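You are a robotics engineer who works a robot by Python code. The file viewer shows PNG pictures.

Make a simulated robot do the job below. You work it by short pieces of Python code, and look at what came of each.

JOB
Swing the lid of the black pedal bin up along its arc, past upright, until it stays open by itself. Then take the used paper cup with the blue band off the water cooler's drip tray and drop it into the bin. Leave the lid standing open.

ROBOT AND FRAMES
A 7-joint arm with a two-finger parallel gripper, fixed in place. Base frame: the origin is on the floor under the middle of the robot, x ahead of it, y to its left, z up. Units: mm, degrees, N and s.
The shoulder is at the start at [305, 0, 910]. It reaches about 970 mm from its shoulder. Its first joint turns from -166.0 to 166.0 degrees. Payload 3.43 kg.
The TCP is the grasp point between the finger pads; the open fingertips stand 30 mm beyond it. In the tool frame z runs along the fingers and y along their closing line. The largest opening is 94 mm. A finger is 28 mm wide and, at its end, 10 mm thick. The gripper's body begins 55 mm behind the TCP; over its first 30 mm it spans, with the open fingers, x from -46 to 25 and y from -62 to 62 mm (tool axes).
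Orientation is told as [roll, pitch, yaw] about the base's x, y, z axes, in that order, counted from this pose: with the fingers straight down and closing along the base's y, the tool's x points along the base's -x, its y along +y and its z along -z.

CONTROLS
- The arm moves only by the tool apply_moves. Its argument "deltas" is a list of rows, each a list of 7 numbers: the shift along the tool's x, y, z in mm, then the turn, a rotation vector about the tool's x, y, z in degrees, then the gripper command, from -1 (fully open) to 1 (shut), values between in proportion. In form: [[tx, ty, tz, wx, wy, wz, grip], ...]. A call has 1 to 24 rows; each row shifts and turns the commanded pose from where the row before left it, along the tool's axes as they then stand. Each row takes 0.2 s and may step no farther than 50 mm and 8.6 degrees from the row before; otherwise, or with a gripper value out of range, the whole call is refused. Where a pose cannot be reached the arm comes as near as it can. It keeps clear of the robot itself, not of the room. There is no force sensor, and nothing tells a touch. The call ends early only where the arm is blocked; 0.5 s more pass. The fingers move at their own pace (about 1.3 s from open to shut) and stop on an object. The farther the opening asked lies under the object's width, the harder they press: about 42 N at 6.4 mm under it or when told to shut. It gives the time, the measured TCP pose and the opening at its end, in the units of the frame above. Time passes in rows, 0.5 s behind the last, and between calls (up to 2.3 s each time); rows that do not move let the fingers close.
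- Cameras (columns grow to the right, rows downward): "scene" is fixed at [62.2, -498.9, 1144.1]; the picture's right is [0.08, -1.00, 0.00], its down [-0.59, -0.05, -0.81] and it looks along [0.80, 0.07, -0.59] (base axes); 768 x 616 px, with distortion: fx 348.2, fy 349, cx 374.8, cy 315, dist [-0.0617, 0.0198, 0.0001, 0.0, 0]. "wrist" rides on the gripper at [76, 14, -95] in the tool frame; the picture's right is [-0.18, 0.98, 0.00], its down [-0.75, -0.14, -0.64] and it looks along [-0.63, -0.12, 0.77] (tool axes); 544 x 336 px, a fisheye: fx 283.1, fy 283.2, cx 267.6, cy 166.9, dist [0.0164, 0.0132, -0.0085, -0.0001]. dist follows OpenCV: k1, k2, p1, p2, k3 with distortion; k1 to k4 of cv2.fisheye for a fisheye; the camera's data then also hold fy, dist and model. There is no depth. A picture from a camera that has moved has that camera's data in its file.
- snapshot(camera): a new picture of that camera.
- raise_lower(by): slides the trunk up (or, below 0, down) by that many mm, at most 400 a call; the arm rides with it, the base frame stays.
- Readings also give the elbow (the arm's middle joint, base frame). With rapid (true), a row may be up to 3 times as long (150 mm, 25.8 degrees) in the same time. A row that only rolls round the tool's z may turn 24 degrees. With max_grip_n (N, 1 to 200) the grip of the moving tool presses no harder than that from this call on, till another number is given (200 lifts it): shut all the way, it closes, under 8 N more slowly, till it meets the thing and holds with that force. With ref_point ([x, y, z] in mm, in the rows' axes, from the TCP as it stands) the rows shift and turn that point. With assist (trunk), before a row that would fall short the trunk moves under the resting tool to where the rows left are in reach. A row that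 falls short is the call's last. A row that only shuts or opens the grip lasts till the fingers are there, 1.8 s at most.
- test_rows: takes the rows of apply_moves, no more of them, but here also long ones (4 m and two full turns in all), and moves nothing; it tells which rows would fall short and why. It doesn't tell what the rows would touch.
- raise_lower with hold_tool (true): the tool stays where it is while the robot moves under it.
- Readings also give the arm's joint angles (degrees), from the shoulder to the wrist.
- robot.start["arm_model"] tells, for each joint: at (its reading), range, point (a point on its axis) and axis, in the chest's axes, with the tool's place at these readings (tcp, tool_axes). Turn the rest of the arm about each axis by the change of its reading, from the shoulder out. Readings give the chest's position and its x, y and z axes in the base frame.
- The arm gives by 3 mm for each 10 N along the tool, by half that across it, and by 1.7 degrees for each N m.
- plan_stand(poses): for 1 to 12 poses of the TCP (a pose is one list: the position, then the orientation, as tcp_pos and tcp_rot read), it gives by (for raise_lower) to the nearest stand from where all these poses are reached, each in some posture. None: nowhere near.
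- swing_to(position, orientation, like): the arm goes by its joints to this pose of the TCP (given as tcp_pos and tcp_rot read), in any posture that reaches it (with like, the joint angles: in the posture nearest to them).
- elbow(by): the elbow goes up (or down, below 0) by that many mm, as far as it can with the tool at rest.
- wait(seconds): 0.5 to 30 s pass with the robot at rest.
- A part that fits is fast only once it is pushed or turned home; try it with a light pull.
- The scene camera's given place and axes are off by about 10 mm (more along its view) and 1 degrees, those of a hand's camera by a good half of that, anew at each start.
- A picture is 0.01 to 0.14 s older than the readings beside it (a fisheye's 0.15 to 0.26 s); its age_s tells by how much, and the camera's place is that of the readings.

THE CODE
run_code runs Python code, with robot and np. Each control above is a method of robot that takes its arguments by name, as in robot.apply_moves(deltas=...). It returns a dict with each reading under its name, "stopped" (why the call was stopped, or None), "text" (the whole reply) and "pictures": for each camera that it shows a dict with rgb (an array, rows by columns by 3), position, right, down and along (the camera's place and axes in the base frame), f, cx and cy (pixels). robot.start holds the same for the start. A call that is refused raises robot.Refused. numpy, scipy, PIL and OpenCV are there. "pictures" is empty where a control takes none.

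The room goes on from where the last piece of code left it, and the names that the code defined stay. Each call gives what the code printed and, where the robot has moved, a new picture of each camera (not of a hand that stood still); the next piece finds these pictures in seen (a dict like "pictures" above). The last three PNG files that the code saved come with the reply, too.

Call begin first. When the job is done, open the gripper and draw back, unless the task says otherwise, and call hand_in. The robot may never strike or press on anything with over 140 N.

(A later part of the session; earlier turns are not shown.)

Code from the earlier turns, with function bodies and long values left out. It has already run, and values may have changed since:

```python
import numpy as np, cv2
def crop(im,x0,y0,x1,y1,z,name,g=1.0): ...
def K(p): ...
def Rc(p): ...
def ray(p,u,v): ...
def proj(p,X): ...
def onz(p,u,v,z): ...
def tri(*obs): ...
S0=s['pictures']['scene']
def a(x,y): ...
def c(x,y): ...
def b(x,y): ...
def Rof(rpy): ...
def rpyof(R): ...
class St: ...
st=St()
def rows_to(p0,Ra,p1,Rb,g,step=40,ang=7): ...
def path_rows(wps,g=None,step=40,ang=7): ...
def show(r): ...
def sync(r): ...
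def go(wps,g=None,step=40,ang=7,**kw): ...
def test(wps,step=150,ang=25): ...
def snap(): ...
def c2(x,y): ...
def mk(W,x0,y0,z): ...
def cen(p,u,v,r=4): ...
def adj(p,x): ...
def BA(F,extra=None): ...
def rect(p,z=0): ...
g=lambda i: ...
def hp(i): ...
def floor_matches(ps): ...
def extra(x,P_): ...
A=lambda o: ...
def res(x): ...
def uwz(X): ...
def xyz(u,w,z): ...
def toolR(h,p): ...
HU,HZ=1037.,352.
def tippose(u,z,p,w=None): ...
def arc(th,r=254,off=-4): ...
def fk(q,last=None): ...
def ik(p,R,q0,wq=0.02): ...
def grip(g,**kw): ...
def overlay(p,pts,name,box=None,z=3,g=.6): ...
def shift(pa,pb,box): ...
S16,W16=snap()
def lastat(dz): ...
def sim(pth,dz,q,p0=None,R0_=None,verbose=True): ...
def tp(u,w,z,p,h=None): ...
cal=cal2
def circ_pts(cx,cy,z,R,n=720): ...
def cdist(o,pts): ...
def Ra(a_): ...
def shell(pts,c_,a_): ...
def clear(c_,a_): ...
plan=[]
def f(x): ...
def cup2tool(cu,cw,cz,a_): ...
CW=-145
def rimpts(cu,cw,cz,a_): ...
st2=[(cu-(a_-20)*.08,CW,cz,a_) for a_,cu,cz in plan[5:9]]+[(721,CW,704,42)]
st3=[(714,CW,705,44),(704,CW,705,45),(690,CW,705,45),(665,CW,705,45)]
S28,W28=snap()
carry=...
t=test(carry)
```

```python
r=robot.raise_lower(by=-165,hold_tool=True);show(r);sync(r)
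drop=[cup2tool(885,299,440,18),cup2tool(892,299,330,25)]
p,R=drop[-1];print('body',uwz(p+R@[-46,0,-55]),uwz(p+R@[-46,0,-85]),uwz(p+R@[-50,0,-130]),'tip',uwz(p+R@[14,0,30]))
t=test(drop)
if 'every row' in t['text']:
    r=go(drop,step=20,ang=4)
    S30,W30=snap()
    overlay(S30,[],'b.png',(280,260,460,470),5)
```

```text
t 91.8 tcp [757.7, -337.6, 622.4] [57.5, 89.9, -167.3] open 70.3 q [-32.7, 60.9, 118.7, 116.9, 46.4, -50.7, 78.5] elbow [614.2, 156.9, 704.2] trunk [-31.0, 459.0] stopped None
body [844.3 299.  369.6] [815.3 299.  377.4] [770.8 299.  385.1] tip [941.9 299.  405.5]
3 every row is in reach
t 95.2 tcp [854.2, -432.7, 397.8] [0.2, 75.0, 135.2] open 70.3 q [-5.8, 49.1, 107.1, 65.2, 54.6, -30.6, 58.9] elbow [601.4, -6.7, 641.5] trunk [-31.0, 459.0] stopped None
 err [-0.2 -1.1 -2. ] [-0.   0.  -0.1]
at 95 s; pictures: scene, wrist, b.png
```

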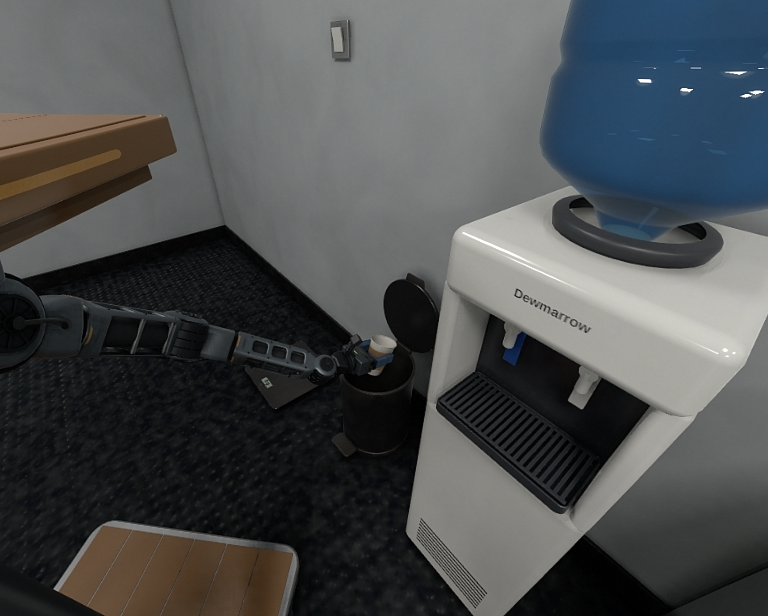

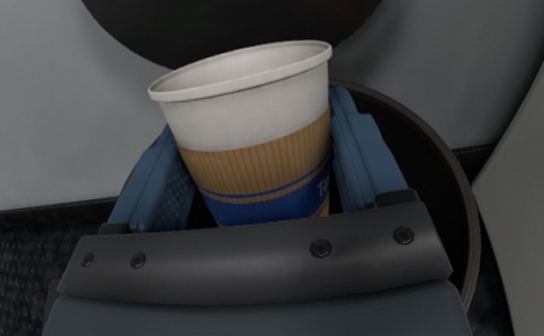

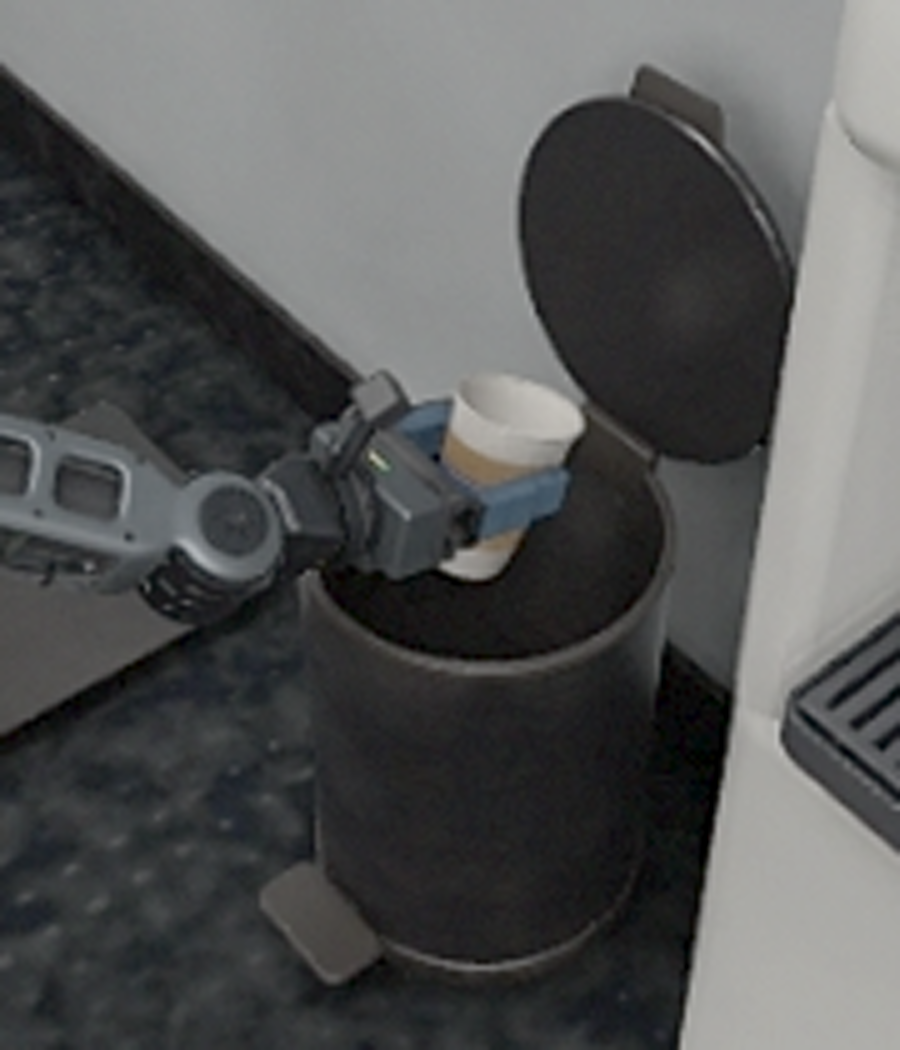

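```python
r=grip(-1)
r=robot.wait(seconds=1.5);show(r);st.last=r
S31,W31=snap()
overlay(S31,[],'b.png',(280,260,460,470),5);overlay(W31,[],'a.png',None,2)
```

```text
t 96.6 tcp [854.1, -433.1, 397.9] [0.4, 74.9, 135.3] open 93.9 q [-5.8, 49.1, 107.1, 65.2, 54.4, -30.6, 59.0] elbow [601.4, -6.7, 641.5] trunk [-31.0, 459.0] stopped None
t 98.1 tcp [855.4, -432.0, 398.4] [0.4, 74.9, 135.2] open 93.9 q [-5.7, 49.1, 107.0, 65.1, 54.4, -30.5, 58.9] elbow [605.8, -9.0, 643.8] trunk [-31.0, 459.0] stopped None
at 98 s; pictures: scene, wrist, b.png, a.png
```

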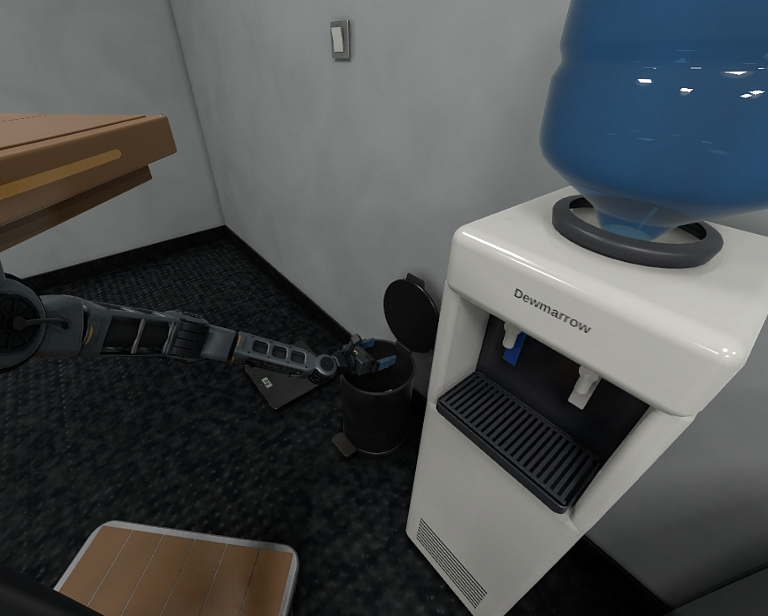

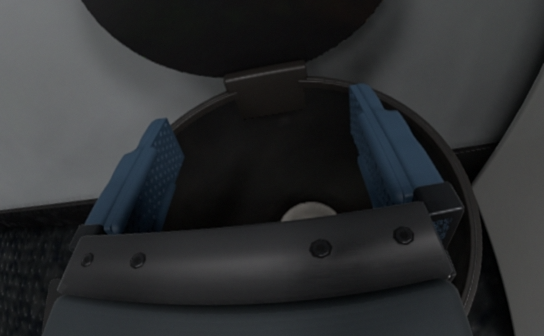

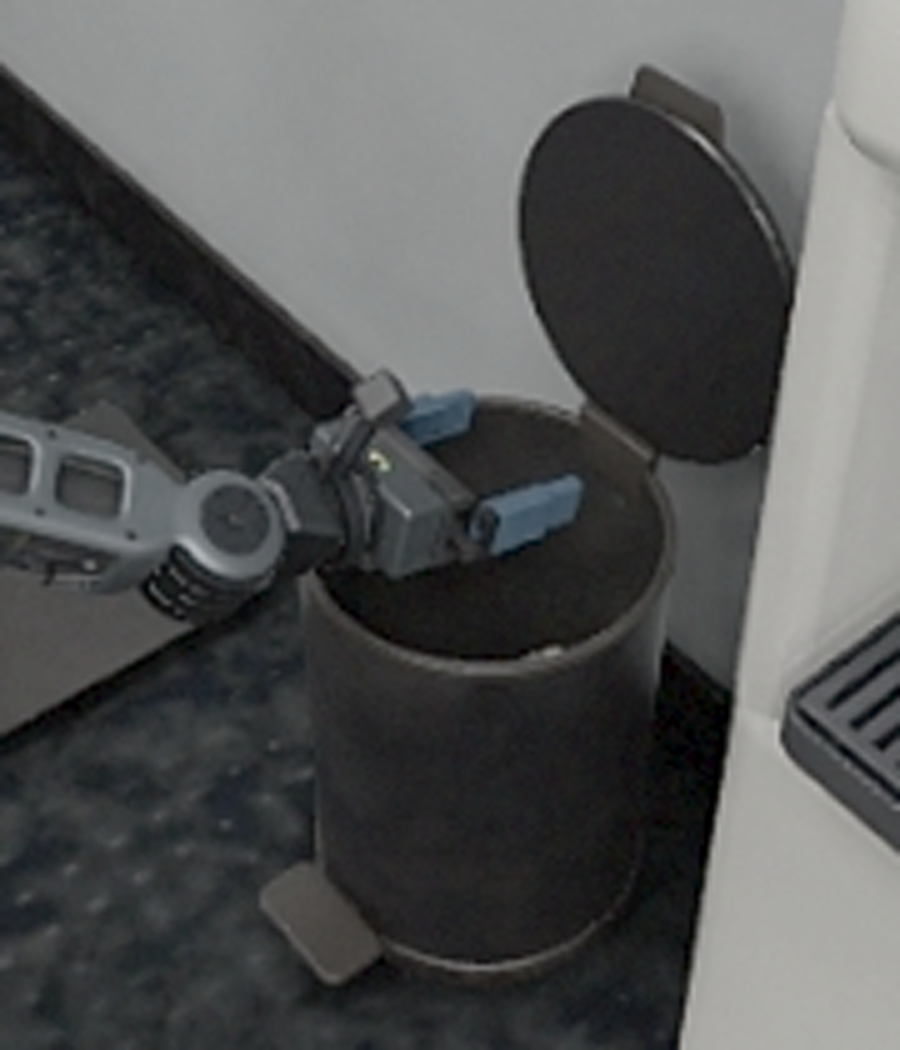

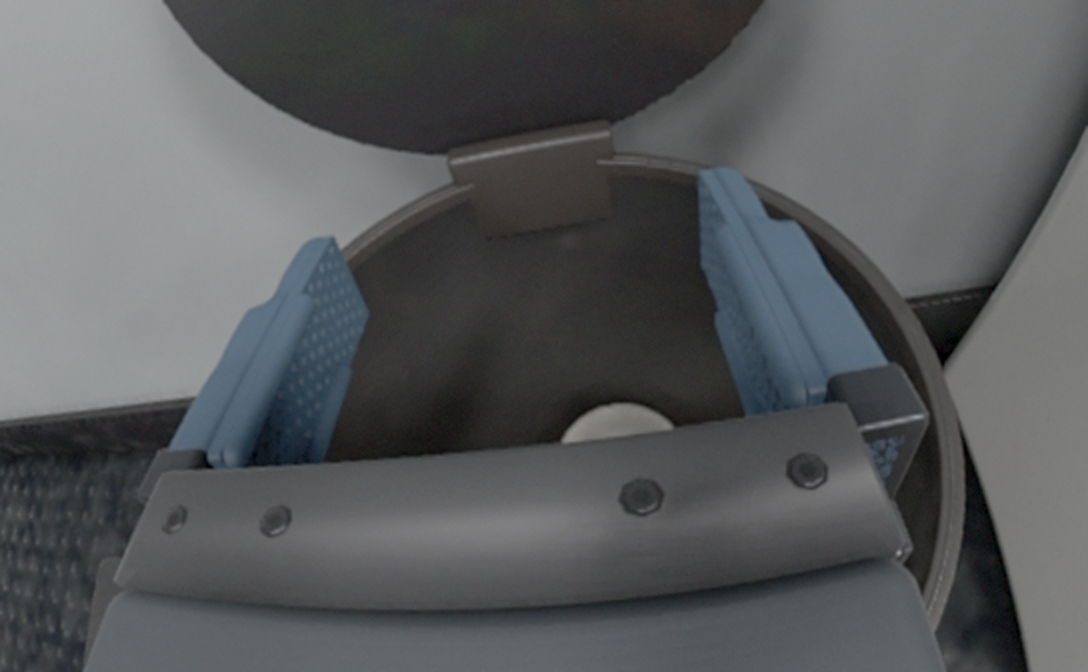

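```python
pth=[tp(900,299,490,25),tp(880,299,520,45)]
back=[tp(730,299,640,30)]
t=test(pth+back)
if 'every row' in t['text']:
    r=go(pth,step=25,ang=5);S32,W32=snap();overlay(W32,[],'a.png',None,2)
    r=go(back,step=30,ang=5);r=robot.wait(seconds=3);S33,W33=snap();overlay(S33,[],'b.png',(280,260,460,470),5)
    print('lid shift since it was left',shift(S16,S33,(382,268,436,335)),'bin base since start',shift(S0,S33,(328,428,400,462)),'scale',shift(S0,S33,(250,375,290,410)))
    def tabtop(Wp): overlay(Wp,[],'c.png',(140,0,420,240),4)
    tabtop(W33)
    # lid angle from the tab's top corners, on their circle about the hinge
    for o,w in (((280+641/5,260+66/5),333),((280+720/5,260+104/5),265)):
        th=np.arange(80,110,.1);X=[xyz(HU-270*np.cos(np.radians(t_))+2*np.sin(np.radians(t_)),w,HZ+2+270*np.sin(np.radians(t_))) for t_ in th]
        d=np.linalg.norm(proj(adj(S33,cal),np.array(X))-np.array(o)+.5,axis=1);print('lid angle',th[d.argmin()].round(1),d.min().round(1))
```

```text
4 every row is in reach
t 100.2 tcp [813.3, -388.9, 530.4] [0.4, 45.2, 135.2] open 93.9 q [-6.9, 86.7, 123.0, 99.7, -23.3, -41.8, 89.7] elbow [706.4, 15.6, 870.2] trunk [-31.0, 459.0] stopped None
 err [ 1.6 -0.1 -0.9] [-0.3  0.2 -0.1]
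t 102.6 tcp [705.4, -280.6, 642.4] [0.2, 59.8, 135.2] open 93.9 q [-28.9, 87.8, 121.1, 136.2, 0.5, -61.2, 83.4] elbow [672.2, 162.8, 877.7] trunk [-31.0, 459.0] stopped None
 err [ 1.1  0.8 -0.5] [-0.  -0.2 -0.1]
lid shift since it was left [-0.07999999821186066, 0.09000000357627869] bin base since start [0.7099999785423279, 0.44999998807907104] scale [-0.0, 0.009999999776482582]
lid angle 93.7 2.0
lid angle 93.9 0.2
at 106 s; pictures: scene, wrist, a.png, b.png, c.png
```

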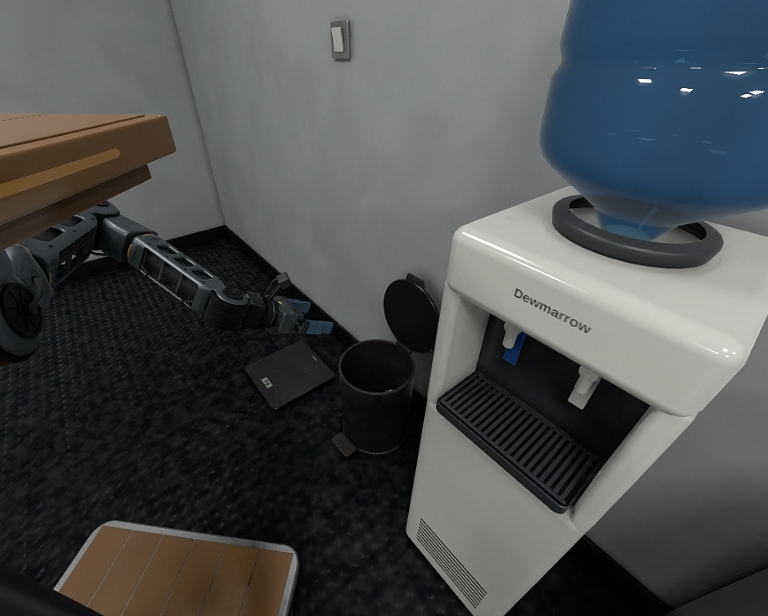

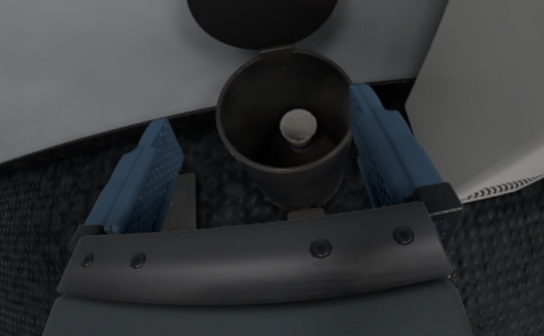

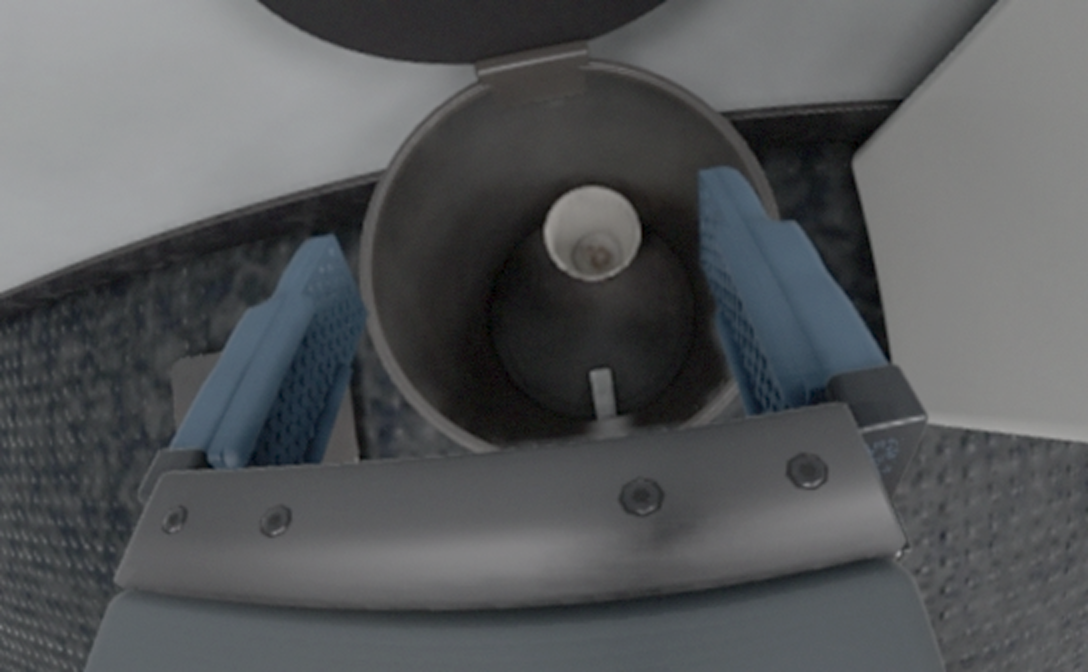

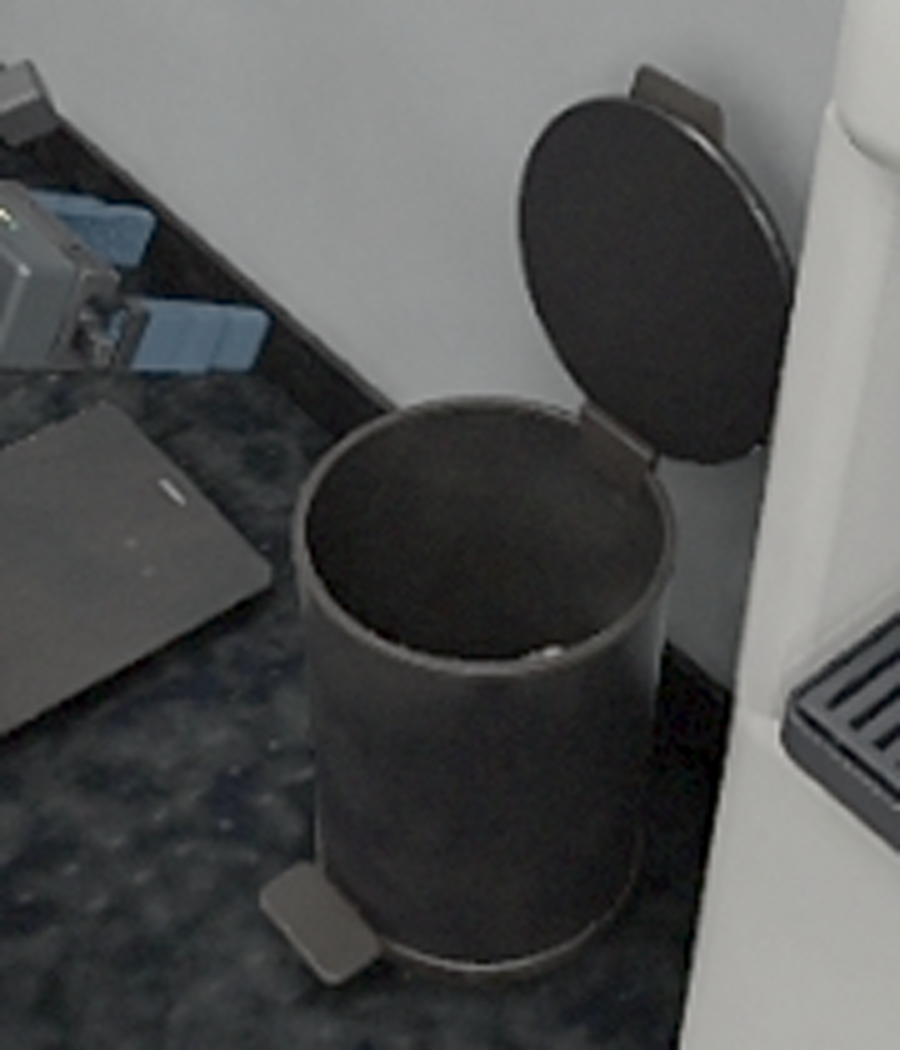

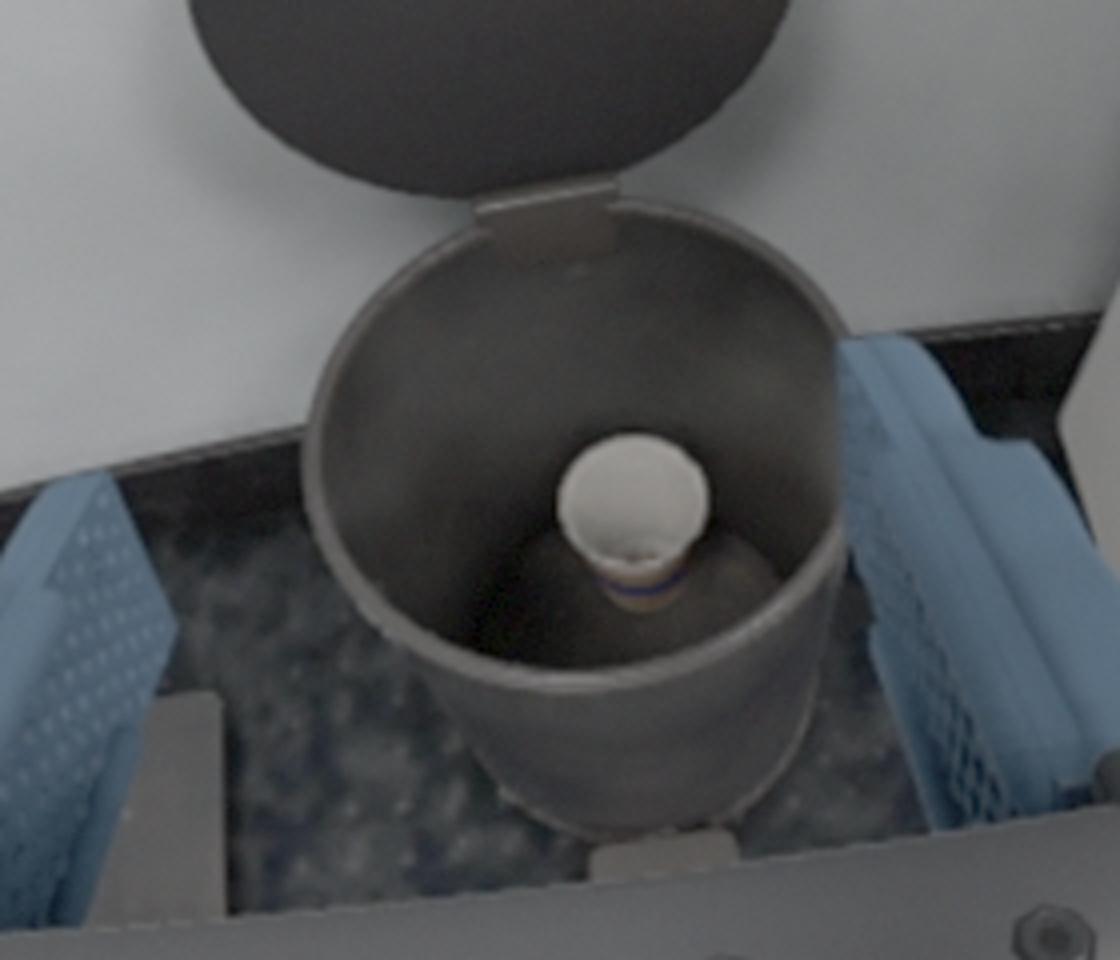

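Request:
hand_in()

```text
Handed in.
```

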